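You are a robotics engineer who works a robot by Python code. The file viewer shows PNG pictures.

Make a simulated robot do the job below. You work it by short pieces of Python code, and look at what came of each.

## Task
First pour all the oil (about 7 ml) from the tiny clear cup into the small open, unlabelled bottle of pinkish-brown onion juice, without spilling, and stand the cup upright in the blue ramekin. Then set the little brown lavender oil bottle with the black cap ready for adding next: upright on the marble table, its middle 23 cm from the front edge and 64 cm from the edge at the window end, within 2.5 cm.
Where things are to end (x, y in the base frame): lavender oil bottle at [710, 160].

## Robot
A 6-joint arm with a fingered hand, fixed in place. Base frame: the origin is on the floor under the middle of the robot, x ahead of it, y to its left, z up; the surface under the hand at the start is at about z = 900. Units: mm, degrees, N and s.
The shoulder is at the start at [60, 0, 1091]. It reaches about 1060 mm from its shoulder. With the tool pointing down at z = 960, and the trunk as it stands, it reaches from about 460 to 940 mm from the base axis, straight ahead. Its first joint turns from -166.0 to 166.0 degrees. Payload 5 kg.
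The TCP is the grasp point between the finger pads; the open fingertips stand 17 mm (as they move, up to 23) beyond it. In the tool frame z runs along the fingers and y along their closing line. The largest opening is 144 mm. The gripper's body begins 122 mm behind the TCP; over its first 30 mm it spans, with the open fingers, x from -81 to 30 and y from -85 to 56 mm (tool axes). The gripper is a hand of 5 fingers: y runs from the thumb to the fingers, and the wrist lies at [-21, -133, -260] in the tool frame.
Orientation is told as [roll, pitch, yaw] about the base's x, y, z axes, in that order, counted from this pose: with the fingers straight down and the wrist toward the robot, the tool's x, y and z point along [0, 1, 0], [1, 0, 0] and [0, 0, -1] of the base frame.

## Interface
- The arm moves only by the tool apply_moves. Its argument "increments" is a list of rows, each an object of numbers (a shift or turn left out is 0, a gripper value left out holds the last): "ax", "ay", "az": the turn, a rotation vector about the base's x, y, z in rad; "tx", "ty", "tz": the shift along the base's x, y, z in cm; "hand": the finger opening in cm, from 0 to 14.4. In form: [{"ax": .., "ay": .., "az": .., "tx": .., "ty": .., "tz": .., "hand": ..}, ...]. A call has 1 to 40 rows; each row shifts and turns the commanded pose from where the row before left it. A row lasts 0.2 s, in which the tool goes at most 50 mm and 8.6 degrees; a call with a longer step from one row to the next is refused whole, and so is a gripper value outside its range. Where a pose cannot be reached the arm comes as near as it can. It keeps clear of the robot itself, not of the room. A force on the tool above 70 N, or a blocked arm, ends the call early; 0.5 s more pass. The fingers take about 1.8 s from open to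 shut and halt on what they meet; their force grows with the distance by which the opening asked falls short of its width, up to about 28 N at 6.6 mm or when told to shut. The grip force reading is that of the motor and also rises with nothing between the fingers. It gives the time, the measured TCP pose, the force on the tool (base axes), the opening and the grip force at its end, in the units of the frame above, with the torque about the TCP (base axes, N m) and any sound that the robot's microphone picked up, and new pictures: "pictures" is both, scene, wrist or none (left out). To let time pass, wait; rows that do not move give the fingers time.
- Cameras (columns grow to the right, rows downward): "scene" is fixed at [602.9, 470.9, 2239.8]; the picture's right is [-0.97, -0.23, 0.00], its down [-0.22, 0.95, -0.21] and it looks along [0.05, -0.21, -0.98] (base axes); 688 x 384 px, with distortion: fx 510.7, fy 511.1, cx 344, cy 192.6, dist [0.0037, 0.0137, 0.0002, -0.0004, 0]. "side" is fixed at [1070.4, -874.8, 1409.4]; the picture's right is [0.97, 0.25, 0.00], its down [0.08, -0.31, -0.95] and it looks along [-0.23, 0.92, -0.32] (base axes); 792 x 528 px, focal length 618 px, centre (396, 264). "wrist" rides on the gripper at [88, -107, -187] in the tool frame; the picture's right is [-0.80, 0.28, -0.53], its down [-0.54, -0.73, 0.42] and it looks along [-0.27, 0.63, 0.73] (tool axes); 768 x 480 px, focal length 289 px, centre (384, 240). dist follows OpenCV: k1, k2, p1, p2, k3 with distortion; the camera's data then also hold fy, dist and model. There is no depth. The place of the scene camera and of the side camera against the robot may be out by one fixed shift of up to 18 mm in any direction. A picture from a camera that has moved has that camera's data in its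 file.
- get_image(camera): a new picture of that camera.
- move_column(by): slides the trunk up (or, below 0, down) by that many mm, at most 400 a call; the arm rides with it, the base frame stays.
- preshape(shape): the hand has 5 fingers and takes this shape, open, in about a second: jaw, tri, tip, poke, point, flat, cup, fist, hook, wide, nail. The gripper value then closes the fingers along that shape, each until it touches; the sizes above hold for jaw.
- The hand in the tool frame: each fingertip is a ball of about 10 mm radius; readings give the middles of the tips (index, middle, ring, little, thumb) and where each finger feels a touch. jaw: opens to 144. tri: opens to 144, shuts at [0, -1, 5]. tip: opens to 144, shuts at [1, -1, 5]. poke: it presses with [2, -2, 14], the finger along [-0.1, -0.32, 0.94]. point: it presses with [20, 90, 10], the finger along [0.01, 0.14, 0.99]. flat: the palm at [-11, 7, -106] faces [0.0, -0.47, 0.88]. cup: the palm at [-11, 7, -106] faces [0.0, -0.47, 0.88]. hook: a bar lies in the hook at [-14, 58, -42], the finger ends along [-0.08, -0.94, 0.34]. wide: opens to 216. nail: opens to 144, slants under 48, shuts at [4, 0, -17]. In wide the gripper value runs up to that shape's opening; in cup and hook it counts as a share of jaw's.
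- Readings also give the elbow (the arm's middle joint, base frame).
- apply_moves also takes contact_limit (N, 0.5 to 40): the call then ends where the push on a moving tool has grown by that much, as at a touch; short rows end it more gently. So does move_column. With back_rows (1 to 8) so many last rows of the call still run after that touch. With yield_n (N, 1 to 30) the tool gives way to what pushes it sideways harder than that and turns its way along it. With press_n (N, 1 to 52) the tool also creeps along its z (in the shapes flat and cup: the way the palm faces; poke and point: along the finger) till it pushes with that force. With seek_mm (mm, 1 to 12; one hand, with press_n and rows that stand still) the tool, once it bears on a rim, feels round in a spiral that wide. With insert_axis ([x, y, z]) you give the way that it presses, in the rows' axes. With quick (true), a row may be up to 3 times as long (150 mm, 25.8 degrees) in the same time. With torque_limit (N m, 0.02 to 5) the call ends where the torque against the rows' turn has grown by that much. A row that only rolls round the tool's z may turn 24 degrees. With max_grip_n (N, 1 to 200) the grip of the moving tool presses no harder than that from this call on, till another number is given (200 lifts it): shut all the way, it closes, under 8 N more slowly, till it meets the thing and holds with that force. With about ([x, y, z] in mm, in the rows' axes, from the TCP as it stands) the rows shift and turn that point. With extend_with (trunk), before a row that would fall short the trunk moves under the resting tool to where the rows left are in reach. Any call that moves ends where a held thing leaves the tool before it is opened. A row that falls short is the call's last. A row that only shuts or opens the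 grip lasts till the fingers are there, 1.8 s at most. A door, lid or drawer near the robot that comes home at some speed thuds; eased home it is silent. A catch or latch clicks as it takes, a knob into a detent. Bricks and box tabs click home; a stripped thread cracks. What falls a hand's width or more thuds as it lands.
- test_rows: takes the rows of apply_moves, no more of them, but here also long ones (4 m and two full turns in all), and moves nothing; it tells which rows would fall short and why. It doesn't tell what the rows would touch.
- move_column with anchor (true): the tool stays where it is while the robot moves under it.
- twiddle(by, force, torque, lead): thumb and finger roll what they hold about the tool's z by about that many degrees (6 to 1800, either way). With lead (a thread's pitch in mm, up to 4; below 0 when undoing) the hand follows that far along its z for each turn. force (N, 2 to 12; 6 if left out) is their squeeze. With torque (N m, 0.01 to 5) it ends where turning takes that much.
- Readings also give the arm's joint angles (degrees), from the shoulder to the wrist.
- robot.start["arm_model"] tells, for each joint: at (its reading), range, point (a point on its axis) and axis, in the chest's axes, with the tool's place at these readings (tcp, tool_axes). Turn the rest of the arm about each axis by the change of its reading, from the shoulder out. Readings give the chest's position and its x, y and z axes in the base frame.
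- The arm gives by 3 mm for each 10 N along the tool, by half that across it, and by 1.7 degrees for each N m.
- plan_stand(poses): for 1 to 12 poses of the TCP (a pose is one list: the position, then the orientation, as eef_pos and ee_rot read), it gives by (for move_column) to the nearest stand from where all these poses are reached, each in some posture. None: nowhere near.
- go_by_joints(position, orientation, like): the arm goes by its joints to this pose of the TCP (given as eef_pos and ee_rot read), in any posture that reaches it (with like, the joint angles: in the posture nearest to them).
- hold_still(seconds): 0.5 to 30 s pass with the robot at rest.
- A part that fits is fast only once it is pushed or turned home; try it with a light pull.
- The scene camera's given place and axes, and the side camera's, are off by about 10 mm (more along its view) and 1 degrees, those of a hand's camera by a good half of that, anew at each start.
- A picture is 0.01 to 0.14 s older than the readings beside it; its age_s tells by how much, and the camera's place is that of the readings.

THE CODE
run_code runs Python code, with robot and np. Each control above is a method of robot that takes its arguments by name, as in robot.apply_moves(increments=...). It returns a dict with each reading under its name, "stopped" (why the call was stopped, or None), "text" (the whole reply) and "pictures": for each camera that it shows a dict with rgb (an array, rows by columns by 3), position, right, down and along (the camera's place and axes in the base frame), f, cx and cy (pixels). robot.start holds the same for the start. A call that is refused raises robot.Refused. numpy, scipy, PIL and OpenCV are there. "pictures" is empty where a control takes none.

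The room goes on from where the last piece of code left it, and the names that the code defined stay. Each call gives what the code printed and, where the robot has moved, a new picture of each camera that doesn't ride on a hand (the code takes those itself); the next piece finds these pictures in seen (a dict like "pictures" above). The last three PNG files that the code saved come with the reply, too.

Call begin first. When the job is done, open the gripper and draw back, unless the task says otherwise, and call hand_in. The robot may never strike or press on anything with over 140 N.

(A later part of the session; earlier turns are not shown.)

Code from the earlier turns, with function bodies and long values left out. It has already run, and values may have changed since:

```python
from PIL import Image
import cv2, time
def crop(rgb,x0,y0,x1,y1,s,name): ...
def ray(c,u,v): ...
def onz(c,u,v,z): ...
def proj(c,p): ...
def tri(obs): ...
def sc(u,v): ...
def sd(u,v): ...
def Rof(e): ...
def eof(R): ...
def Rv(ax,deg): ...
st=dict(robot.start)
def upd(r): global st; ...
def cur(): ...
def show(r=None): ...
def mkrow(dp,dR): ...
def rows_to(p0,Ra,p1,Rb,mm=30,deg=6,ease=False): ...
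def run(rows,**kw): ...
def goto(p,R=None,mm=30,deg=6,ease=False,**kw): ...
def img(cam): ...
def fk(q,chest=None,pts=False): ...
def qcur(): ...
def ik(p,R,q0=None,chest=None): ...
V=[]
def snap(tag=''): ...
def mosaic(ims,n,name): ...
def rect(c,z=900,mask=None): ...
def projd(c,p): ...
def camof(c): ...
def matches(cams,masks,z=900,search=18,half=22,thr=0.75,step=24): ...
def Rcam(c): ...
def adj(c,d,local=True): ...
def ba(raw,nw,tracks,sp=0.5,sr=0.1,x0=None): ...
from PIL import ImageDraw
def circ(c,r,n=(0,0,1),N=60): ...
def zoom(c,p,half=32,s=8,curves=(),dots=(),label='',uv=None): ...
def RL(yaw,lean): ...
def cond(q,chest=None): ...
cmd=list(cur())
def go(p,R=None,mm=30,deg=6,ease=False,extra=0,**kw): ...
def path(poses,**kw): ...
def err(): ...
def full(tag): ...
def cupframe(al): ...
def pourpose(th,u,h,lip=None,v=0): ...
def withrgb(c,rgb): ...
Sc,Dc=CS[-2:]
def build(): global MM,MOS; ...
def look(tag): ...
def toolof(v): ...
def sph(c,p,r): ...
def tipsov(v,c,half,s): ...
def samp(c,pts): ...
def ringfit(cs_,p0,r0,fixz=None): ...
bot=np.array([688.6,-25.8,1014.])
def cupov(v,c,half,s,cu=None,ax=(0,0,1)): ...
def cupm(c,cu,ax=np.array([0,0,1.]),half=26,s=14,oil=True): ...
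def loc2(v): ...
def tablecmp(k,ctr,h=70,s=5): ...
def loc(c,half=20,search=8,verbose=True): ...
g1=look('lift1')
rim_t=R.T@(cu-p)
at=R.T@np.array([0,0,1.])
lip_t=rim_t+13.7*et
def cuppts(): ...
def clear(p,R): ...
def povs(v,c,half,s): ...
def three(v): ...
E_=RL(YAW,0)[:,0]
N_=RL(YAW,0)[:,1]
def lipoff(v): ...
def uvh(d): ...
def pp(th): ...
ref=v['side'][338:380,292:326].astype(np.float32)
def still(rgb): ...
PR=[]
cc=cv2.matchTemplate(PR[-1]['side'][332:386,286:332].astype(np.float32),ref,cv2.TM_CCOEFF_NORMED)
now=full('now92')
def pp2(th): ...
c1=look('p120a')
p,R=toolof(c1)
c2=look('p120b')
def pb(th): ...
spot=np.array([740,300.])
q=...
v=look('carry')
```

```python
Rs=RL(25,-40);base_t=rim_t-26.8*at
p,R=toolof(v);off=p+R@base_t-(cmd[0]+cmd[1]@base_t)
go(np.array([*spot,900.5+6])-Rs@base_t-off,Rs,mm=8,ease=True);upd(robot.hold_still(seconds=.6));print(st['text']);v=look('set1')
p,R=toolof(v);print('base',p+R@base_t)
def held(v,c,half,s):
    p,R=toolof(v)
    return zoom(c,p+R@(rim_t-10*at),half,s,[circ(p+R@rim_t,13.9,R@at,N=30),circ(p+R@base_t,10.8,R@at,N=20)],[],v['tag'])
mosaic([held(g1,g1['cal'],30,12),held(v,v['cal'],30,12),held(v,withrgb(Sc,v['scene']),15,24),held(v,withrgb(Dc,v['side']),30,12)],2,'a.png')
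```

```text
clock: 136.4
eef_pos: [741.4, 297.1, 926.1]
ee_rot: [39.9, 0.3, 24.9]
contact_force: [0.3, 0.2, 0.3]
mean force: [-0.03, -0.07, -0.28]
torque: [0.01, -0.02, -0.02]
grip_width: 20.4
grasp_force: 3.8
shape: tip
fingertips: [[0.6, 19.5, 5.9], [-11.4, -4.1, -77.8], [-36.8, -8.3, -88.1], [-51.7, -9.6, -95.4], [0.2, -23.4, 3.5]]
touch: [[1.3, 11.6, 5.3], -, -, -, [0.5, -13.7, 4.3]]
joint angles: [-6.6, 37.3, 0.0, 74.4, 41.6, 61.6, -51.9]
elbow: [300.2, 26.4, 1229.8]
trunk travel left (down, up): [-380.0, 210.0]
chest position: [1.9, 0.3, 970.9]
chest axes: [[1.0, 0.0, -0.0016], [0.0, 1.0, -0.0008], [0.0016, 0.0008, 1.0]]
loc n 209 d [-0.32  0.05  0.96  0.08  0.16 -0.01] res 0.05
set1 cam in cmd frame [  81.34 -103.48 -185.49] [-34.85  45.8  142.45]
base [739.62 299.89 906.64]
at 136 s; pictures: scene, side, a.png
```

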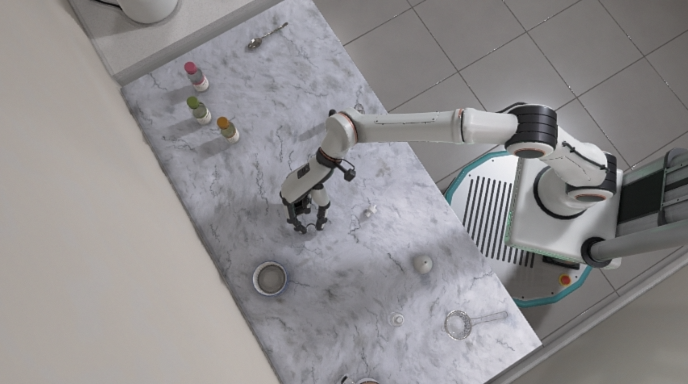

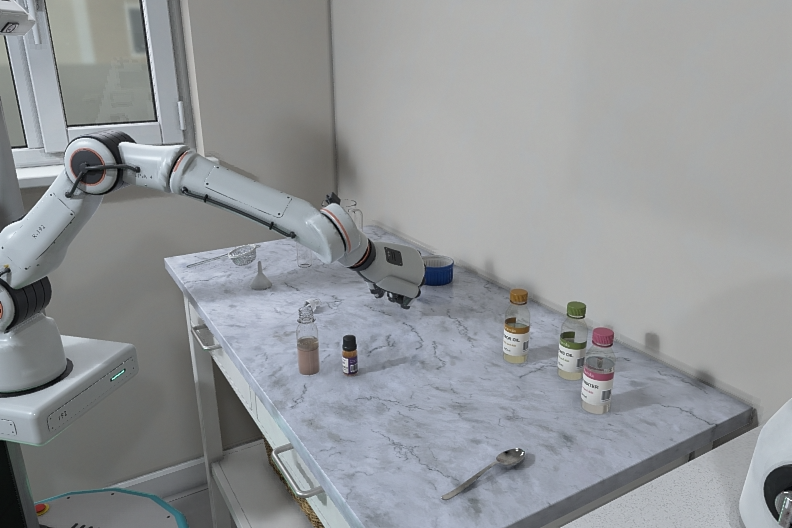

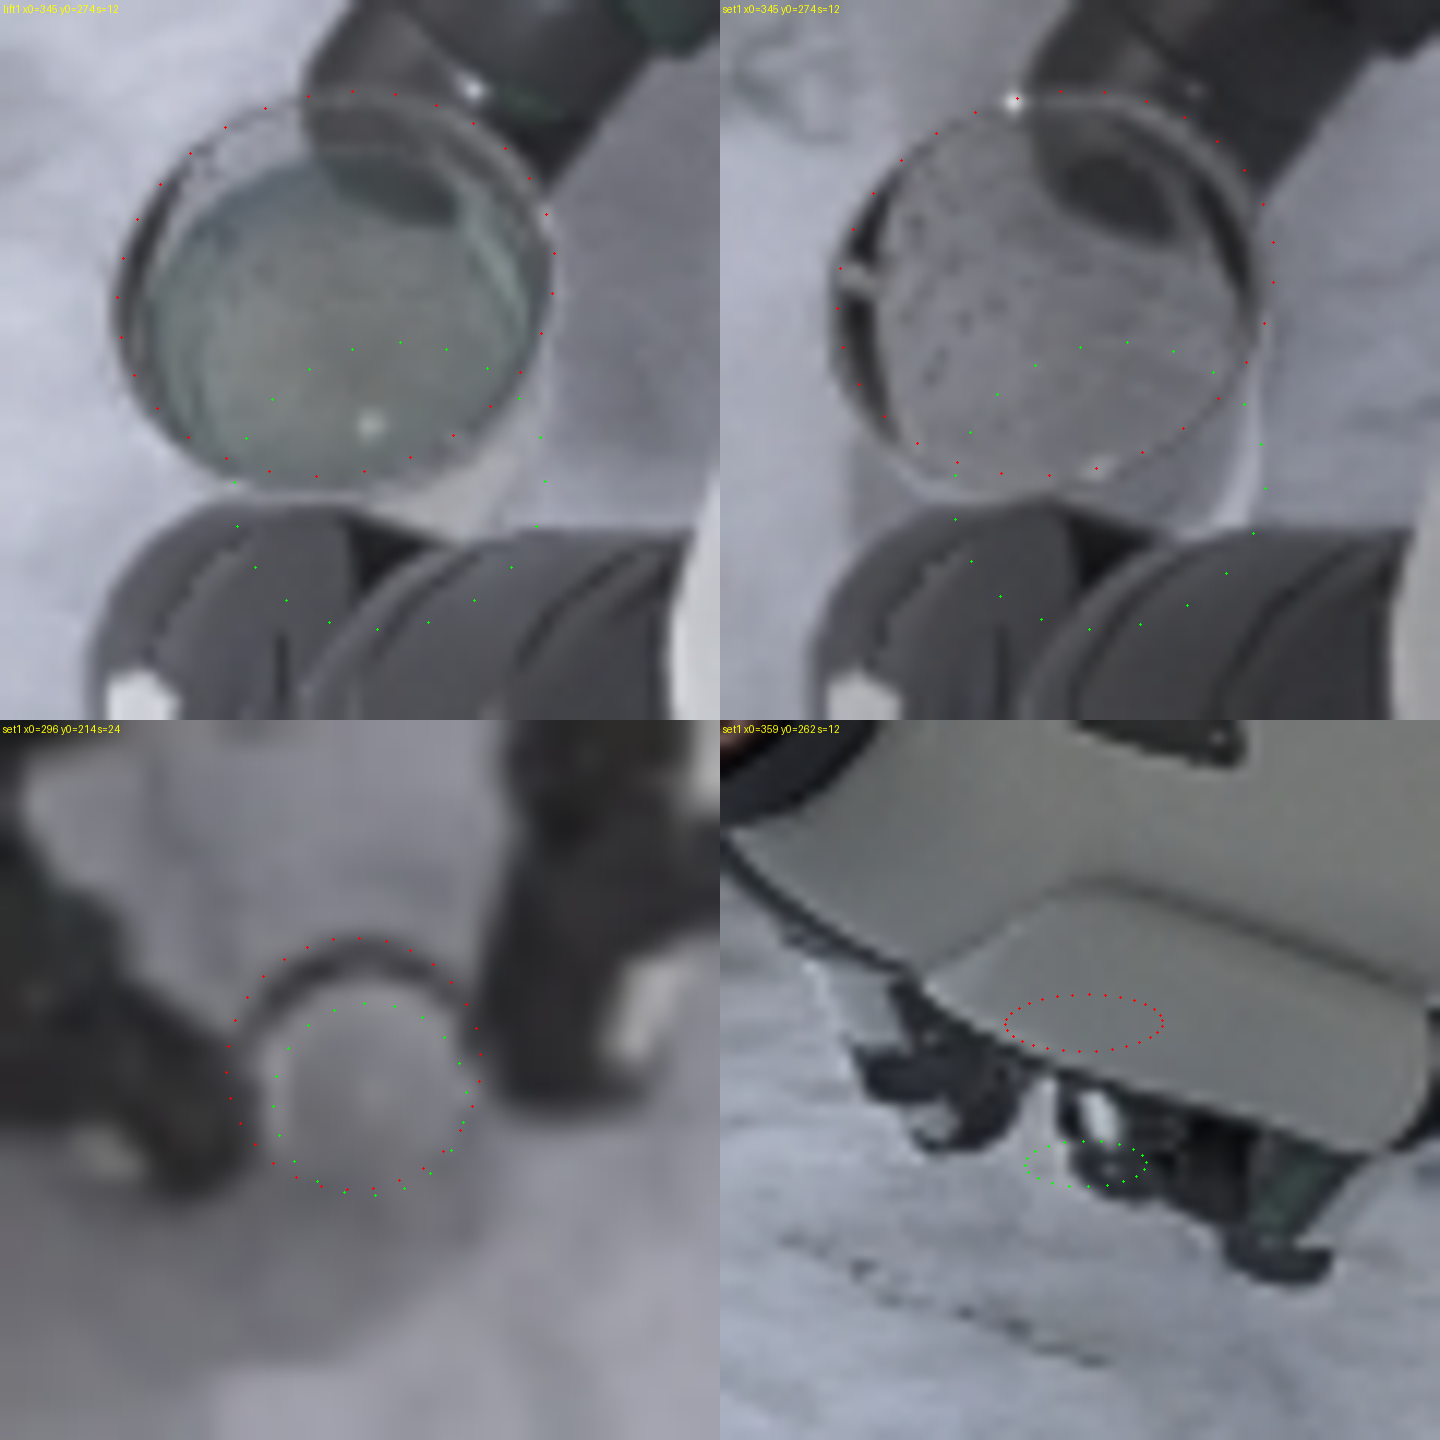

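```python
r=go(cmd[0]+[0,0,-6.3],mm=0.8,contact_limit=2.0);upd(robot.hold_still(seconds=.8));print(st['text']);v=look('set2')
p,R=toolof(v);print('base',p+R@base_t)
```

```text
clock: 139.1
eef_pos: [743.0, 296.7, 920.6]
ee_rot: [39.9, 0.3, 24.9]
contact_force: [0.2, 0.2, 1.4]
mean force: [0.18, -0.31, 1.2]
torque: [0.02, -0.02, 0.01]
grip_width: 20.7
grasp_force: 4.2
shape: tip
fingertips: [[0.6, 19.5, 5.9], [-11.4, -4.1, -77.8], [-36.8, -8.3, -88.1], [-51.7, -9.6, -95.4], [0.2, -23.4, 3.5]]
touch: [[0.5, 11.6, 5.2], -, -, -, [0.8, -14.2, 4.7]]
joint angles: [-6.6, 37.8, 0.0, 74.5, 42.1, 61.2, -52.4]
elbow: [309.0, 28.4, 1225.0]
trunk travel left (down, up): [-380.0, 210.0]
chest position: [1.8, 0.2, 970.9]
chest axes: [[1.0, 0.0, -0.0016], [0.0, 1.0, -0.0008], [0.0016, 0.0008, 1.0]]
loc n 218 d [-0.42  0.46  0.22  0.08  0.01 -0.01] res 0.04
set2 cam in cmd frame [  81.38 -102.4  -185.45] [-34.85  45.78 142.46]
base [740.48 300.36 900.29]
at 139 s; pictures: scene, side
```

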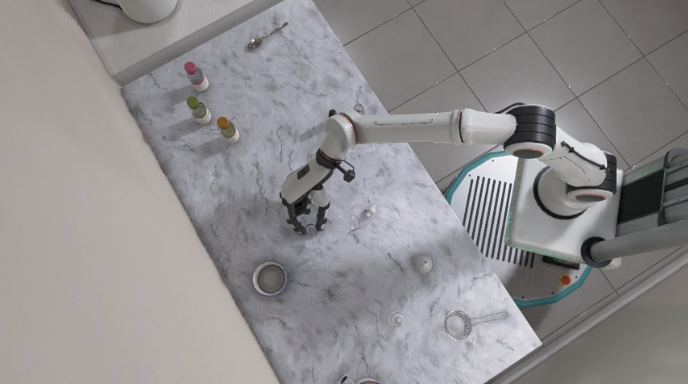

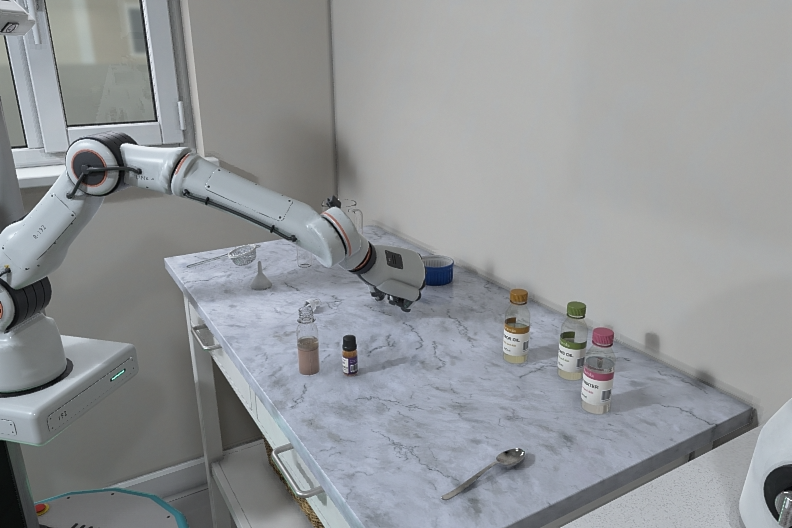

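```python
r=run([dict(hand=4.4),dict(tx=0.0),dict(tx=0.0)]);show();v=look('open1')
a1=zoom(v['cal'],None,45,8,uv=(375,303))
go(cmd[0]+[0,0,50],mm=10,ease=True)
r=upd(robot.move_column(by=140));cmd[0]=cmd[0]+[0,0,140];show();print(err(),st['chest position'])
go([760,330,1040],RL(20,0),mm=20,deg=6);upd(robot.hold_still(seconds=.6));w1=look('ram1');print(err())
go([740,300,975],RL(20,0),mm=20,deg=6);upd(robot.hold_still(seconds=.6));w2=look('ram2')
cu2=np.array([740.5,300.4,927.3]);ram=np.array([806.9,450,946.5])
mosaic([a1,zoom(w2['cal'],cu2,45,8,[circ(cu2,13.9,N=24)]),zoom(withrgb(Dc,w2['side']),cu2,30,12,[circ(cu2,13.9,N=24)]),zoom(withrgb(Sc,w1['scene']),cu2,30,12,[circ(cu2,13.9,N=24)])],2,'a.png')
def rov(c,half,s): return zoom(c,ram-[0,0,15],half,s,[circ(ram,44,N=40),circ(ram,39,N=40),circ([*ram[:2],906],35,N=40)],[[*ram[:2],906]])
mosaic([rov(w1['cal'],60,6),rov(V[7]['cal'],60,6),rov(withrgb(Sc,V[2]['scene']),24,15),rov(withrgb(Dc,V[2]['side']),30,12)],2,'b.png')
```

```text
t 141.2 pos [742.9, 296.9, 920.3] rot [39.9, 0.3, 24.9] F [-0.1, -0.4, 0.2] w 44.2 gf 0.0 q [-6.7, 37.8, 0.0, 74.6, 42.2, 61.1, -52.5] stop None
loc n 217 d [-0.36  0.44  0.22  0.06  0.01 -0.02] res 0.05
open1 cam in cmd frame [  81.31 -102.38 -185.12] [-34.85  45.77 142.46]
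t 145.5 pos [742.6, 296.3, 1108.4] rot [39.9, 0.3, 25.0] F [0.4, -0.1, -0.5] w 44.2 gf 0.1 q [-6.6, 35.5, 0.0, 70.9, 37.2, 65.2, -47.6] stop None
(array([ 1.01, -0.79, -2.79]), array([-0.22,  0.23,  0.  ])) [1.5, 1.1, 1109.3]
loc n 193 d [ 0.25 -0.37  0.36  0.07  0.02 -0.03] res 0.03
ram1 cam in cmd frame [  82.39 -101.7  -184.79] [-34.55  45.48 142.36]
(array([ 0.1,  1.5, -2.7]), array([-0.2 ,  0.25,  0.  ]))
loc n 137 d [-1.05 -0.11 -0.43 -0.03  0.03  0.01] res 0.05
ram2 cam in cmd frame [  82.1  -102.4  -184.88] [-34.54  45.48 142.38]
at 150 s; pictures: scene, side, a.png, b.png
```

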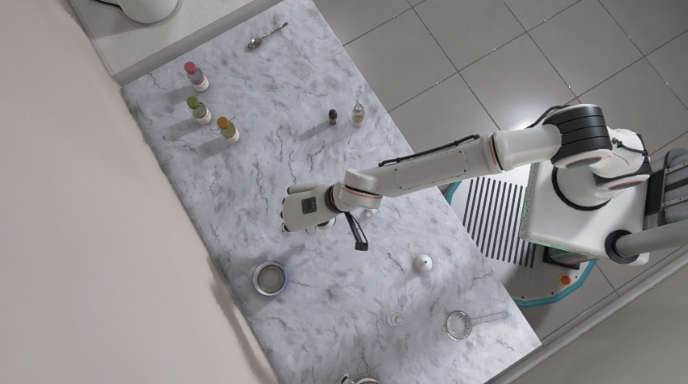

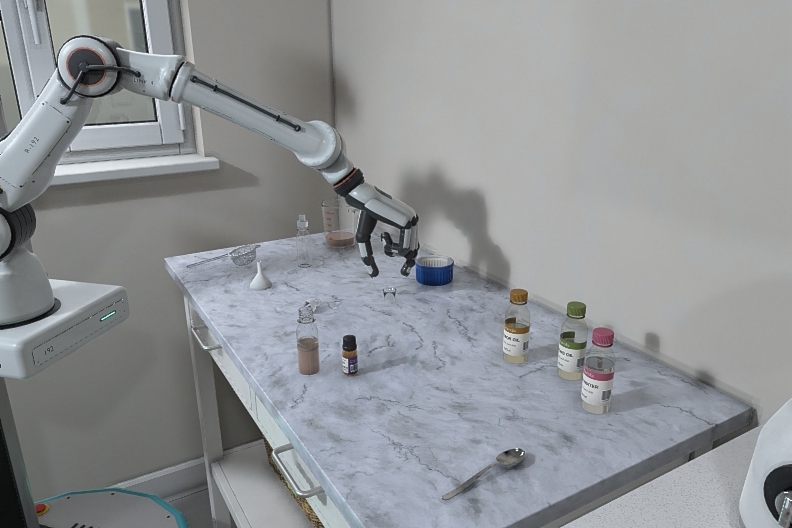

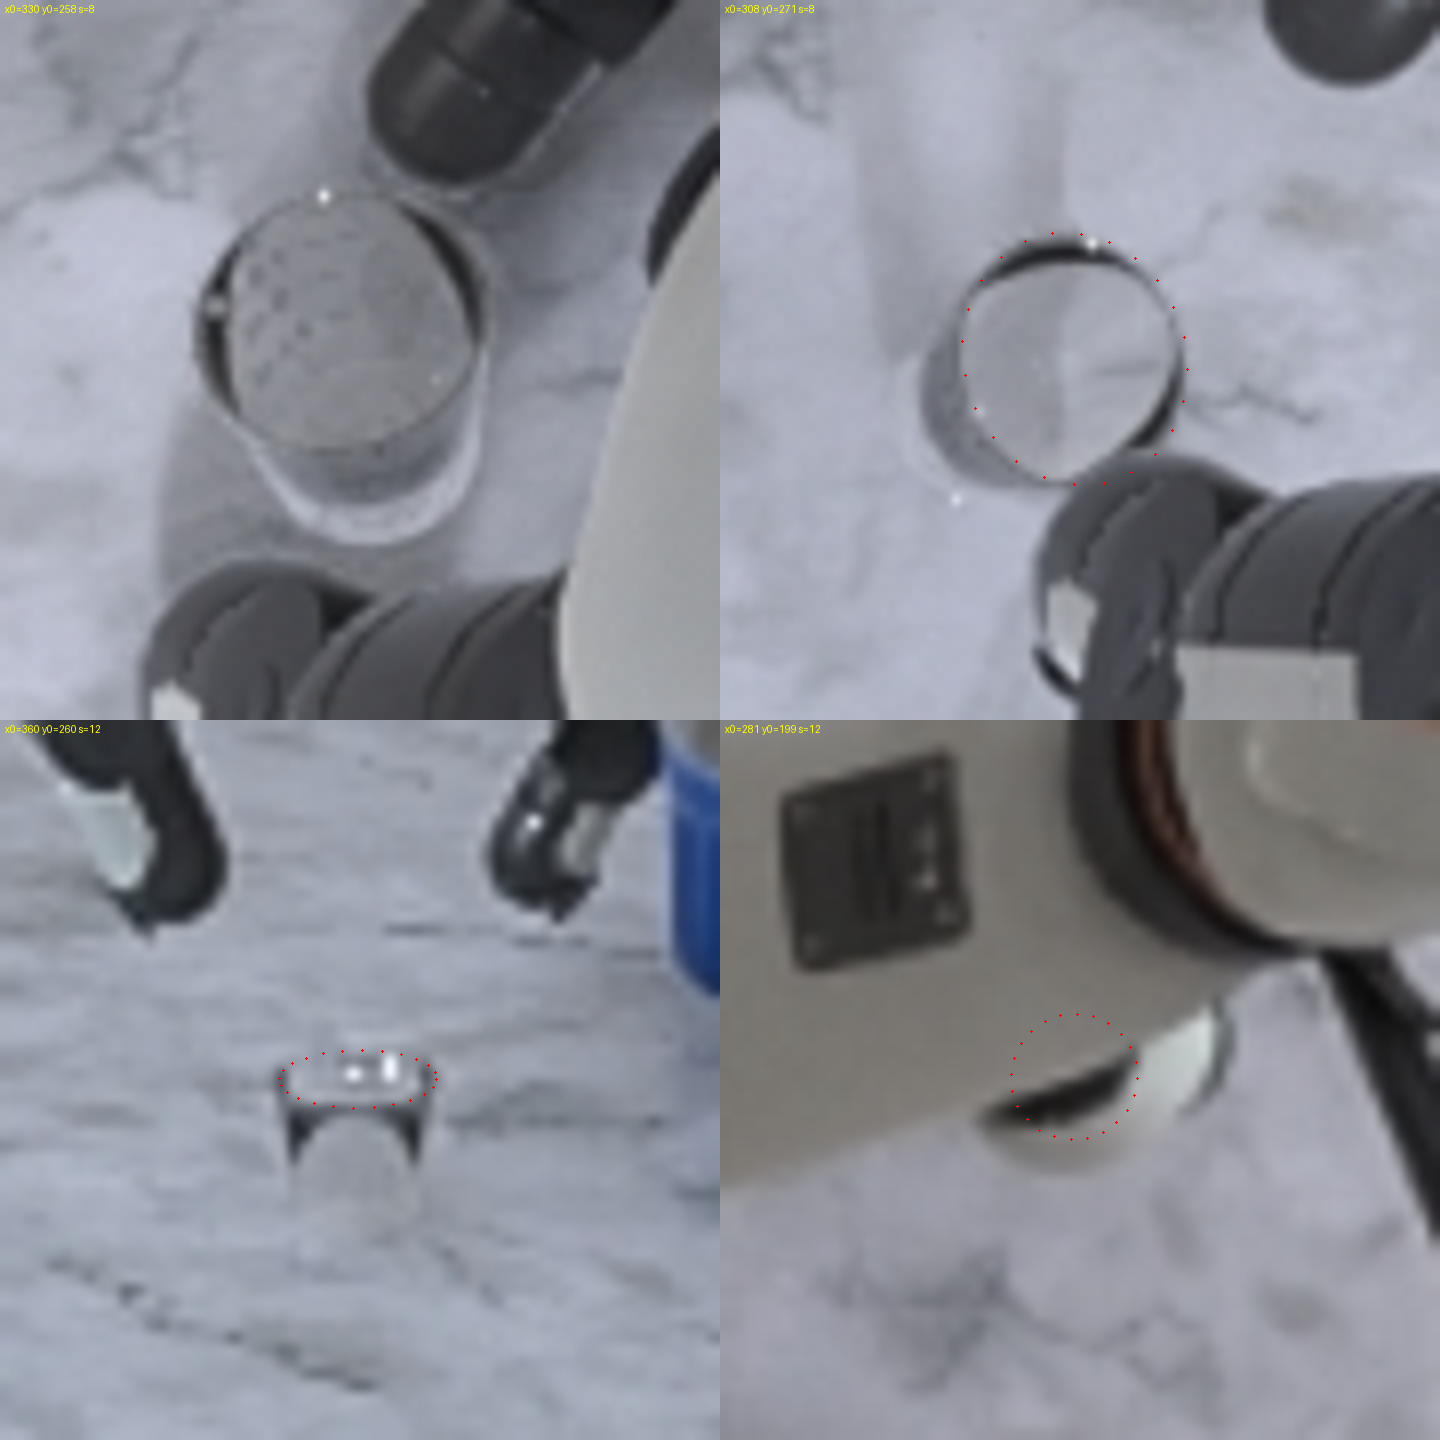

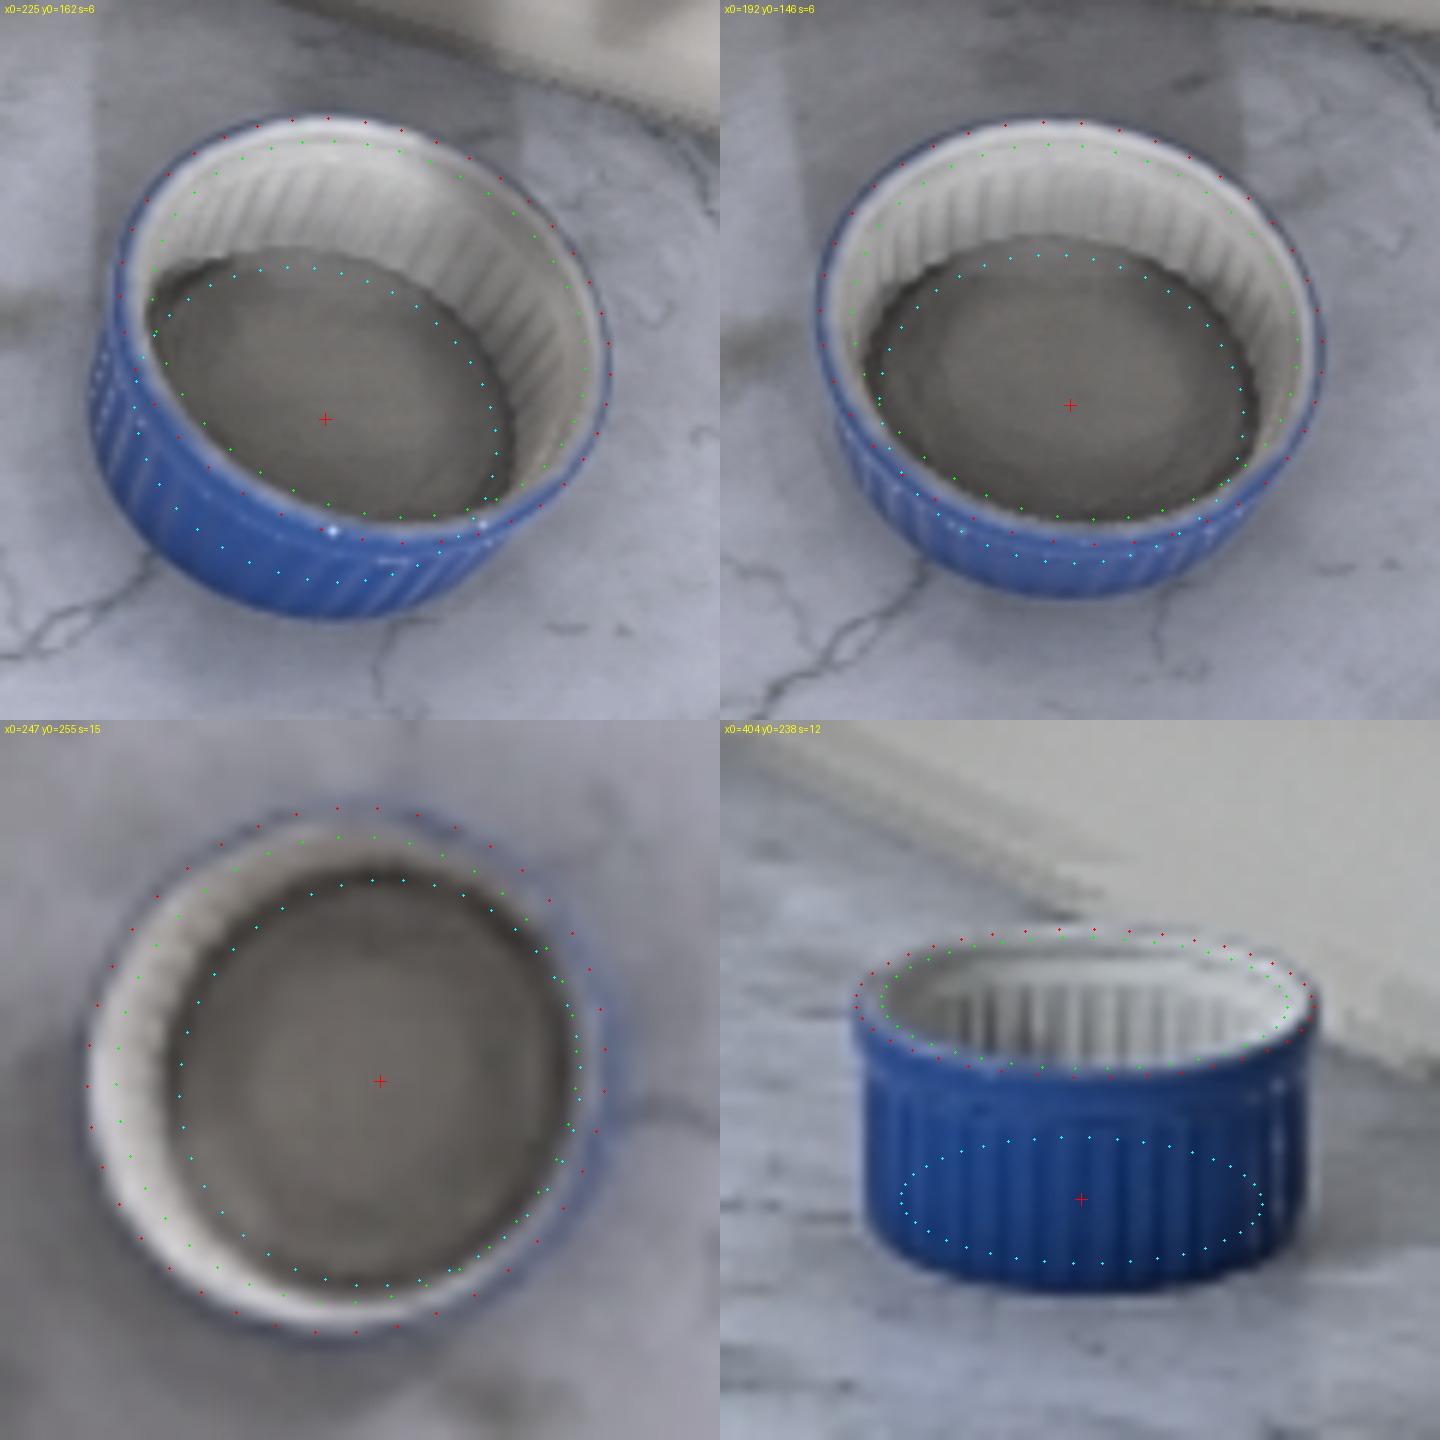

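```python
go([740,300,1000],RL(15.7,0),mm=15,deg=4)
out=[]
for wd in (2.1,2.9):
    run([dict(hand=wd),dict(tx=0.0),dict(tx=0.0),dict(tx=0.0)]);upd(robot.hold_still(seconds=.6));k=look('prof');print(st['grip_width'],st['fingertips'])
    p,R=toolof(k);sdm=np.mean([img('side')['rgb'] for _ in range(4)],0).astype(np.uint8)
    yy,zz=np.meshgrid(np.arange(-70,70,1/8),np.arange(-60,25,1/8))
    Pw=p+yy[...,None]*R[:,1]+zz[...,None]*R[:,2];uv=projd(Dc,Pw)-.5
    o=cv2.remap(sdm,uv[...,0].astype(np.float32),uv[...,1].astype(np.float32),cv2.INTER_CUBIC)
    im=Image.fromarray(o);d=ImageDraw.Draw(im)
    for y in (-40,-30,30,40): d.line([(y+70)*8,0,(y+70)*8,680],fill='yellow');d.text(((y+70)*8+3,5),str(y),fill='red')
    for z in (-20,-10,0,10): d.line([0,(z+60)*8,1120,(z+60)*8],fill='cyan');d.text((3,(z+60)*8+3),str(z),fill='red')
    out.append(np.array(im))
mosaic(out,1,'a.png')
```

```text
loc n 162 d [ 0.5   1.05  0.81  0.01  0.01 -0.1 ] res 0.04
prof cam in cmd frame [  81.48 -102.61 -185.49] [-34.46  45.47 142.41]
20.8 [[1.2, 21.3, 5.9], [-12.0, -4.5, -67.1], [-35.2, -10.4, -79.0], [-50.4, -12.2, -87.7], [-0.3, -22.6, 4.4]]
loc n 161 d [ 0.47  1.07  0.8   0.02  0.02 -0.1 ] res 0.04
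prof cam in cmd frame [  81.49 -102.64 -185.47] [-34.46  45.48 142.41]
27.1 [[0.3, 23.9, 6.3], [-12.0, -4.5, -67.1], [-35.2, -10.4, -79.0], [-50.4, -12.2, -87.7], [0.2, -25.1, 4.7]]
at 155 s; pictures: scene, side, a.png
```

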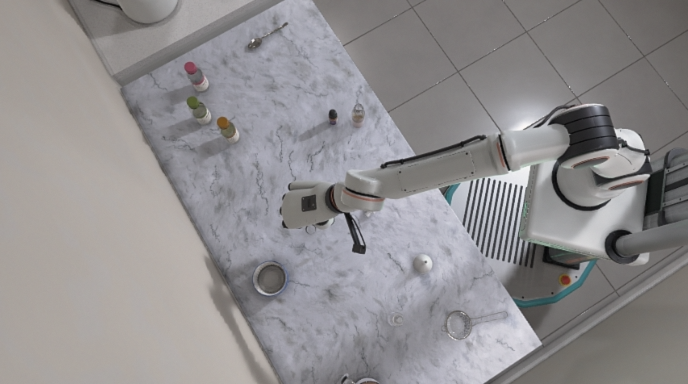

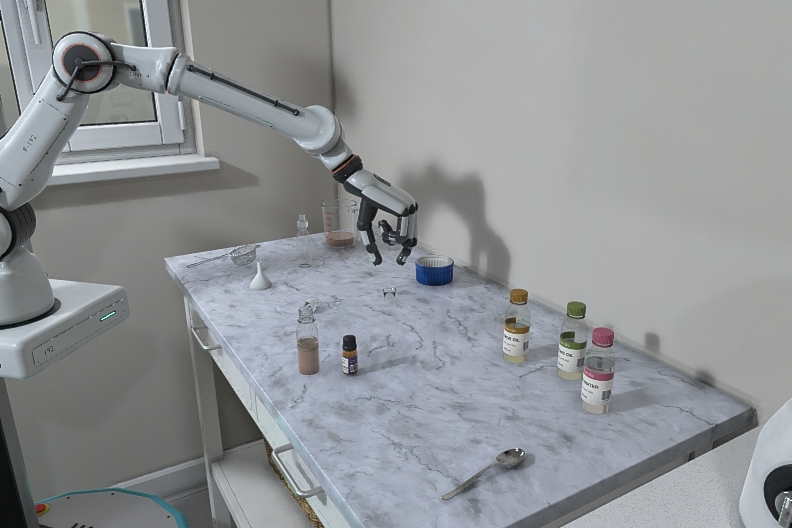

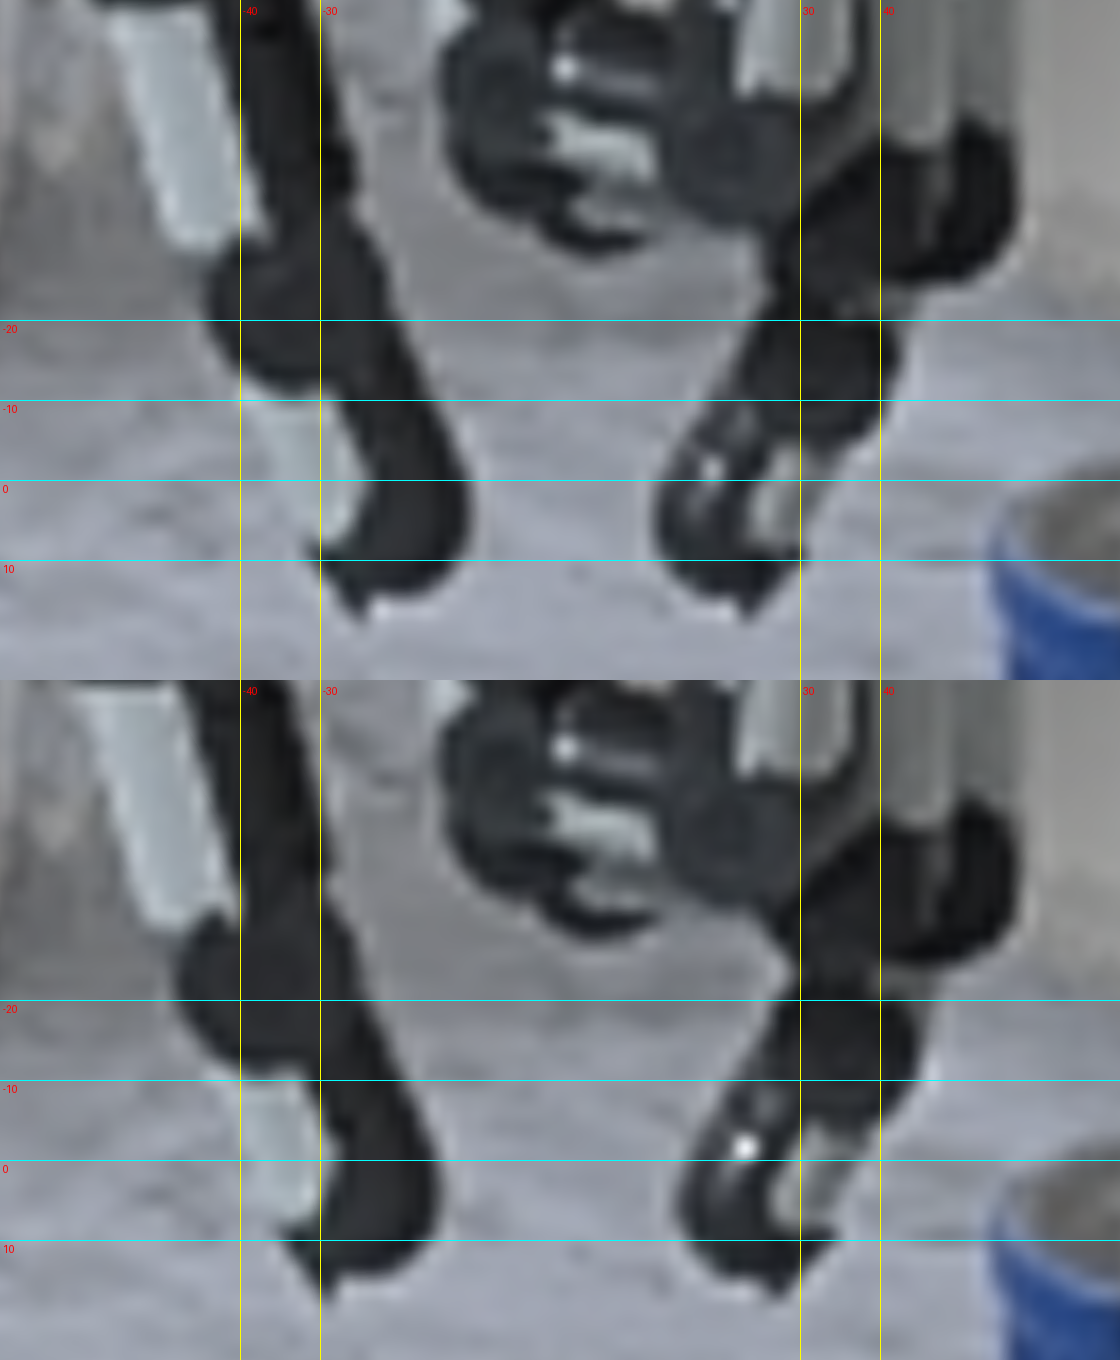

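```python
run([dict(hand=4.4),dict(tx=0.0)])
Rt=RL(20,0);pc=np.array([0.4,-0.5,4.7]);want=np.array([cu2[0],cu2[1],923.])
go(want-Rt@pc+[0,0,25],Rt,mm=10,deg=3,ease=True);upd(robot.hold_still(seconds=.6));v=look('top1')
p,R=toolof(v);off=p+R@pc-(cmd[0]+cmd[1]@pc);print('off',off)
go(want-Rt@pc-off,Rt,mm=3,contact_limit=3);upd(robot.hold_still(seconds=.6));show();v=look('top2')
p,R=toolof(v);print('pinch centre',p+R@pc)
mosaic([cupov(v,v['cal'],45,10,cu2),cupov(v,withrgb(Dc,v['side']),30,15,cu2)],2,'a.png')
```

```text
loc n 115 d [ 0.25 -0.43 -0.01 -0.05  0.05 -0.03] res 0.06
top1 cam in cmd frame [  81.76 -102.18 -185.47] [-34.49  45.3  142.71]
off [-0.08 -0.03 -2.11]
t 161.4 pos [741.7, 300.5, 927.0] rot [0.1, 0.6, 19.8] F [-0.9, -0.7, 0.8] w 42.5 gf 0.1 q [-22.5, 36.2, 0.0, 85.4, -10.6, 25.3, -0.2] stop None
loc n 90 d [ 0.69  0.33  0.4  -0.01  0.    0.03] res 0.06
top2 cam in cmd frame [  81.33 -101.63 -185.28] [-34.51  45.31 142.71]
pinch centre [741.19 300.17 922.83]
at 161 s; pictures: scene, side, a.png
```

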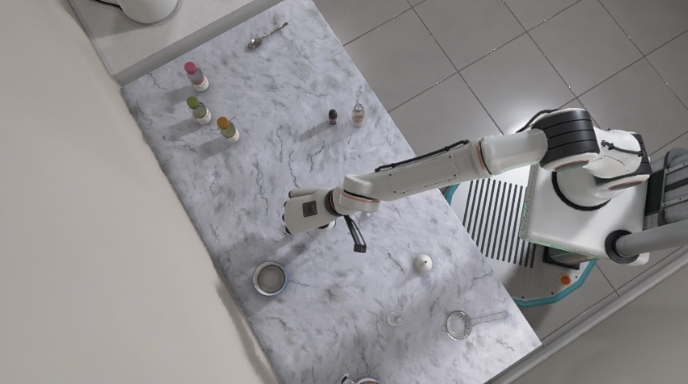

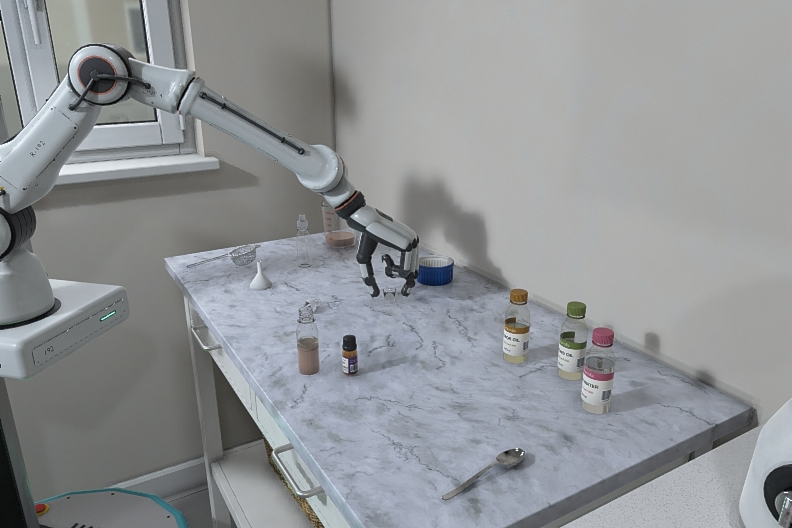

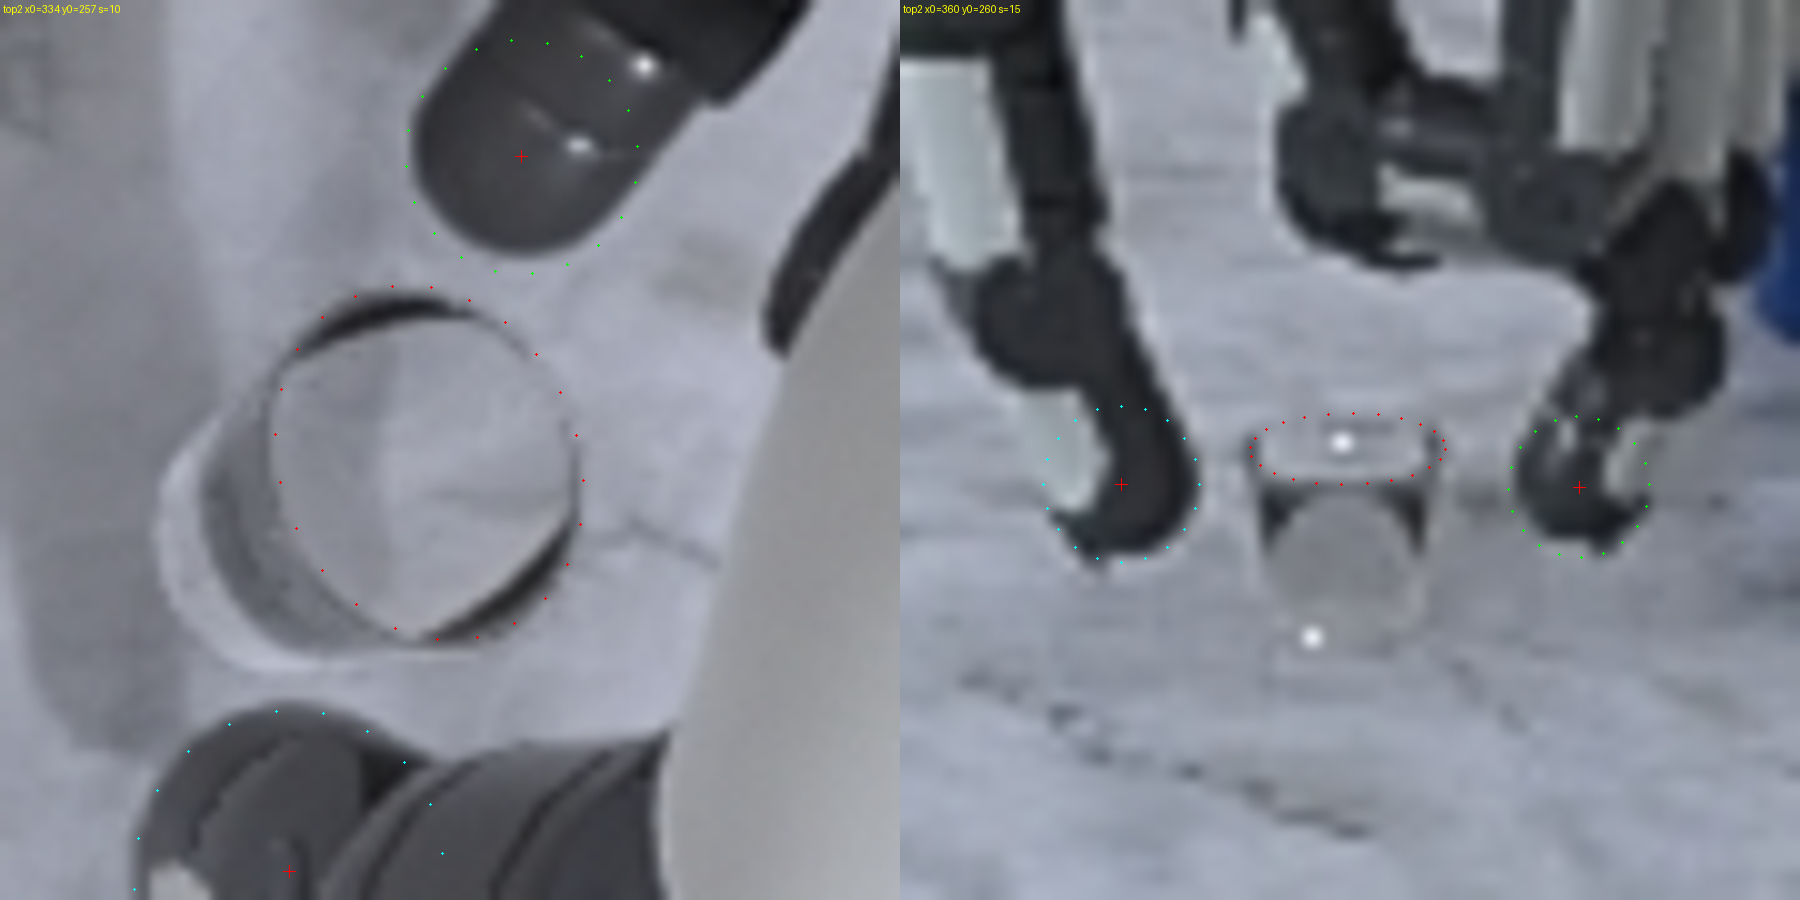

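```python
go(cmd[0]+[-1.0,0,-1.0]);
r=run([dict(hand=0.0),dict(tx=0.0),dict(tx=0.0)],max_grip_n=4);upd(robot.hold_still(seconds=.8));print(st['text']);h0=look('top3')
p,R=toolof(h0);print('pinch centre',p+R@pc)
go(cmd[0]+[0,0,12],mm=3,ease=True);upd(robot.hold_still(seconds=.6));show();h1=look('top4')
mosaic([cupov(h0,h0['cal'],40,10,cu2),cupov(h0,withrgb(Dc,h0['side']),25,16,cu2),zoom(h1['cal'],toolof(h1)[0],40,10,[circ(cu2+[0,0,12],13.9,N=24)]),zoom(withrgb(Dc,h1['side']),toolof(h1)[0],25,16,[circ(cu2+[0,0,12],13.9,N=24),circ(cu2+[0,0,12-26.8],10.8,N=24)])],2,'a.png')
```

```text
clock: 164.5
eef_pos: [740.1, 299.6, 926.8]
ee_rot: [0.1, 0.6, 19.8]
contact_force: [-0.4, 0.5, 0.0]
mean force: [0.08, 0.08, -0.15]
torque: [0.01, -0.03, 0.0]
grip_width: 22.9
grasp_force: 4.5
shape: tip
fingertips: [[0.7, 18.0, 5.6], [-11.8, -3.2, -79.0], [-35.8, -7.8, -88.6], [-52.6, -9.4, -96.0], [0.2, -25.1, 4.6]]
touch: [[0.6, 9.1, 3.8], -, -, -, [-0.2, -16.1, 2.7]]
joint angles: [-22.6, 36.0, 0.0, 85.9, -10.7, 25.0, 0.2]
elbow: [282.4, 91.4, 1372.6]
trunk travel left (down, up): [-520.0, 70.0]
chest position: [2.3, 0.8, 1108.0]
chest axes: [[1.0, 0.0, -0.0014], [0.0, 1.0, -0.0012], [0.0014, 0.0012, 1.0]]
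loc n 93 d [ 0.16 -1.19 -0.28  0.02  0.01 -0.06] res 0.07
top3 cam in cmd frame [  81.97 -102.46 -184.94] [-34.52  45.32 142.7 ]
pinch centre [739.25 300.48 921.53]
t 166.6 pos [740.3, 300.6, 937.0] rot [0.1, 0.6, 19.8] F [-0.1, 0.5, -0.3] w 22.9 gf 3.8 q [-22.6, 35.3, 0.0, 85.3, -10.7, 26.4, -0.6] stop None
loc n 100 d [ 0.61  0.39  0.01 -0.12  0.07  0.  ] res 0.06
top4 cam in cmd frame [  81.41 -101.75 -184.29] [-34.51  45.32 142.7 ]
at 167 s; pictures: scene, side, a.png
```

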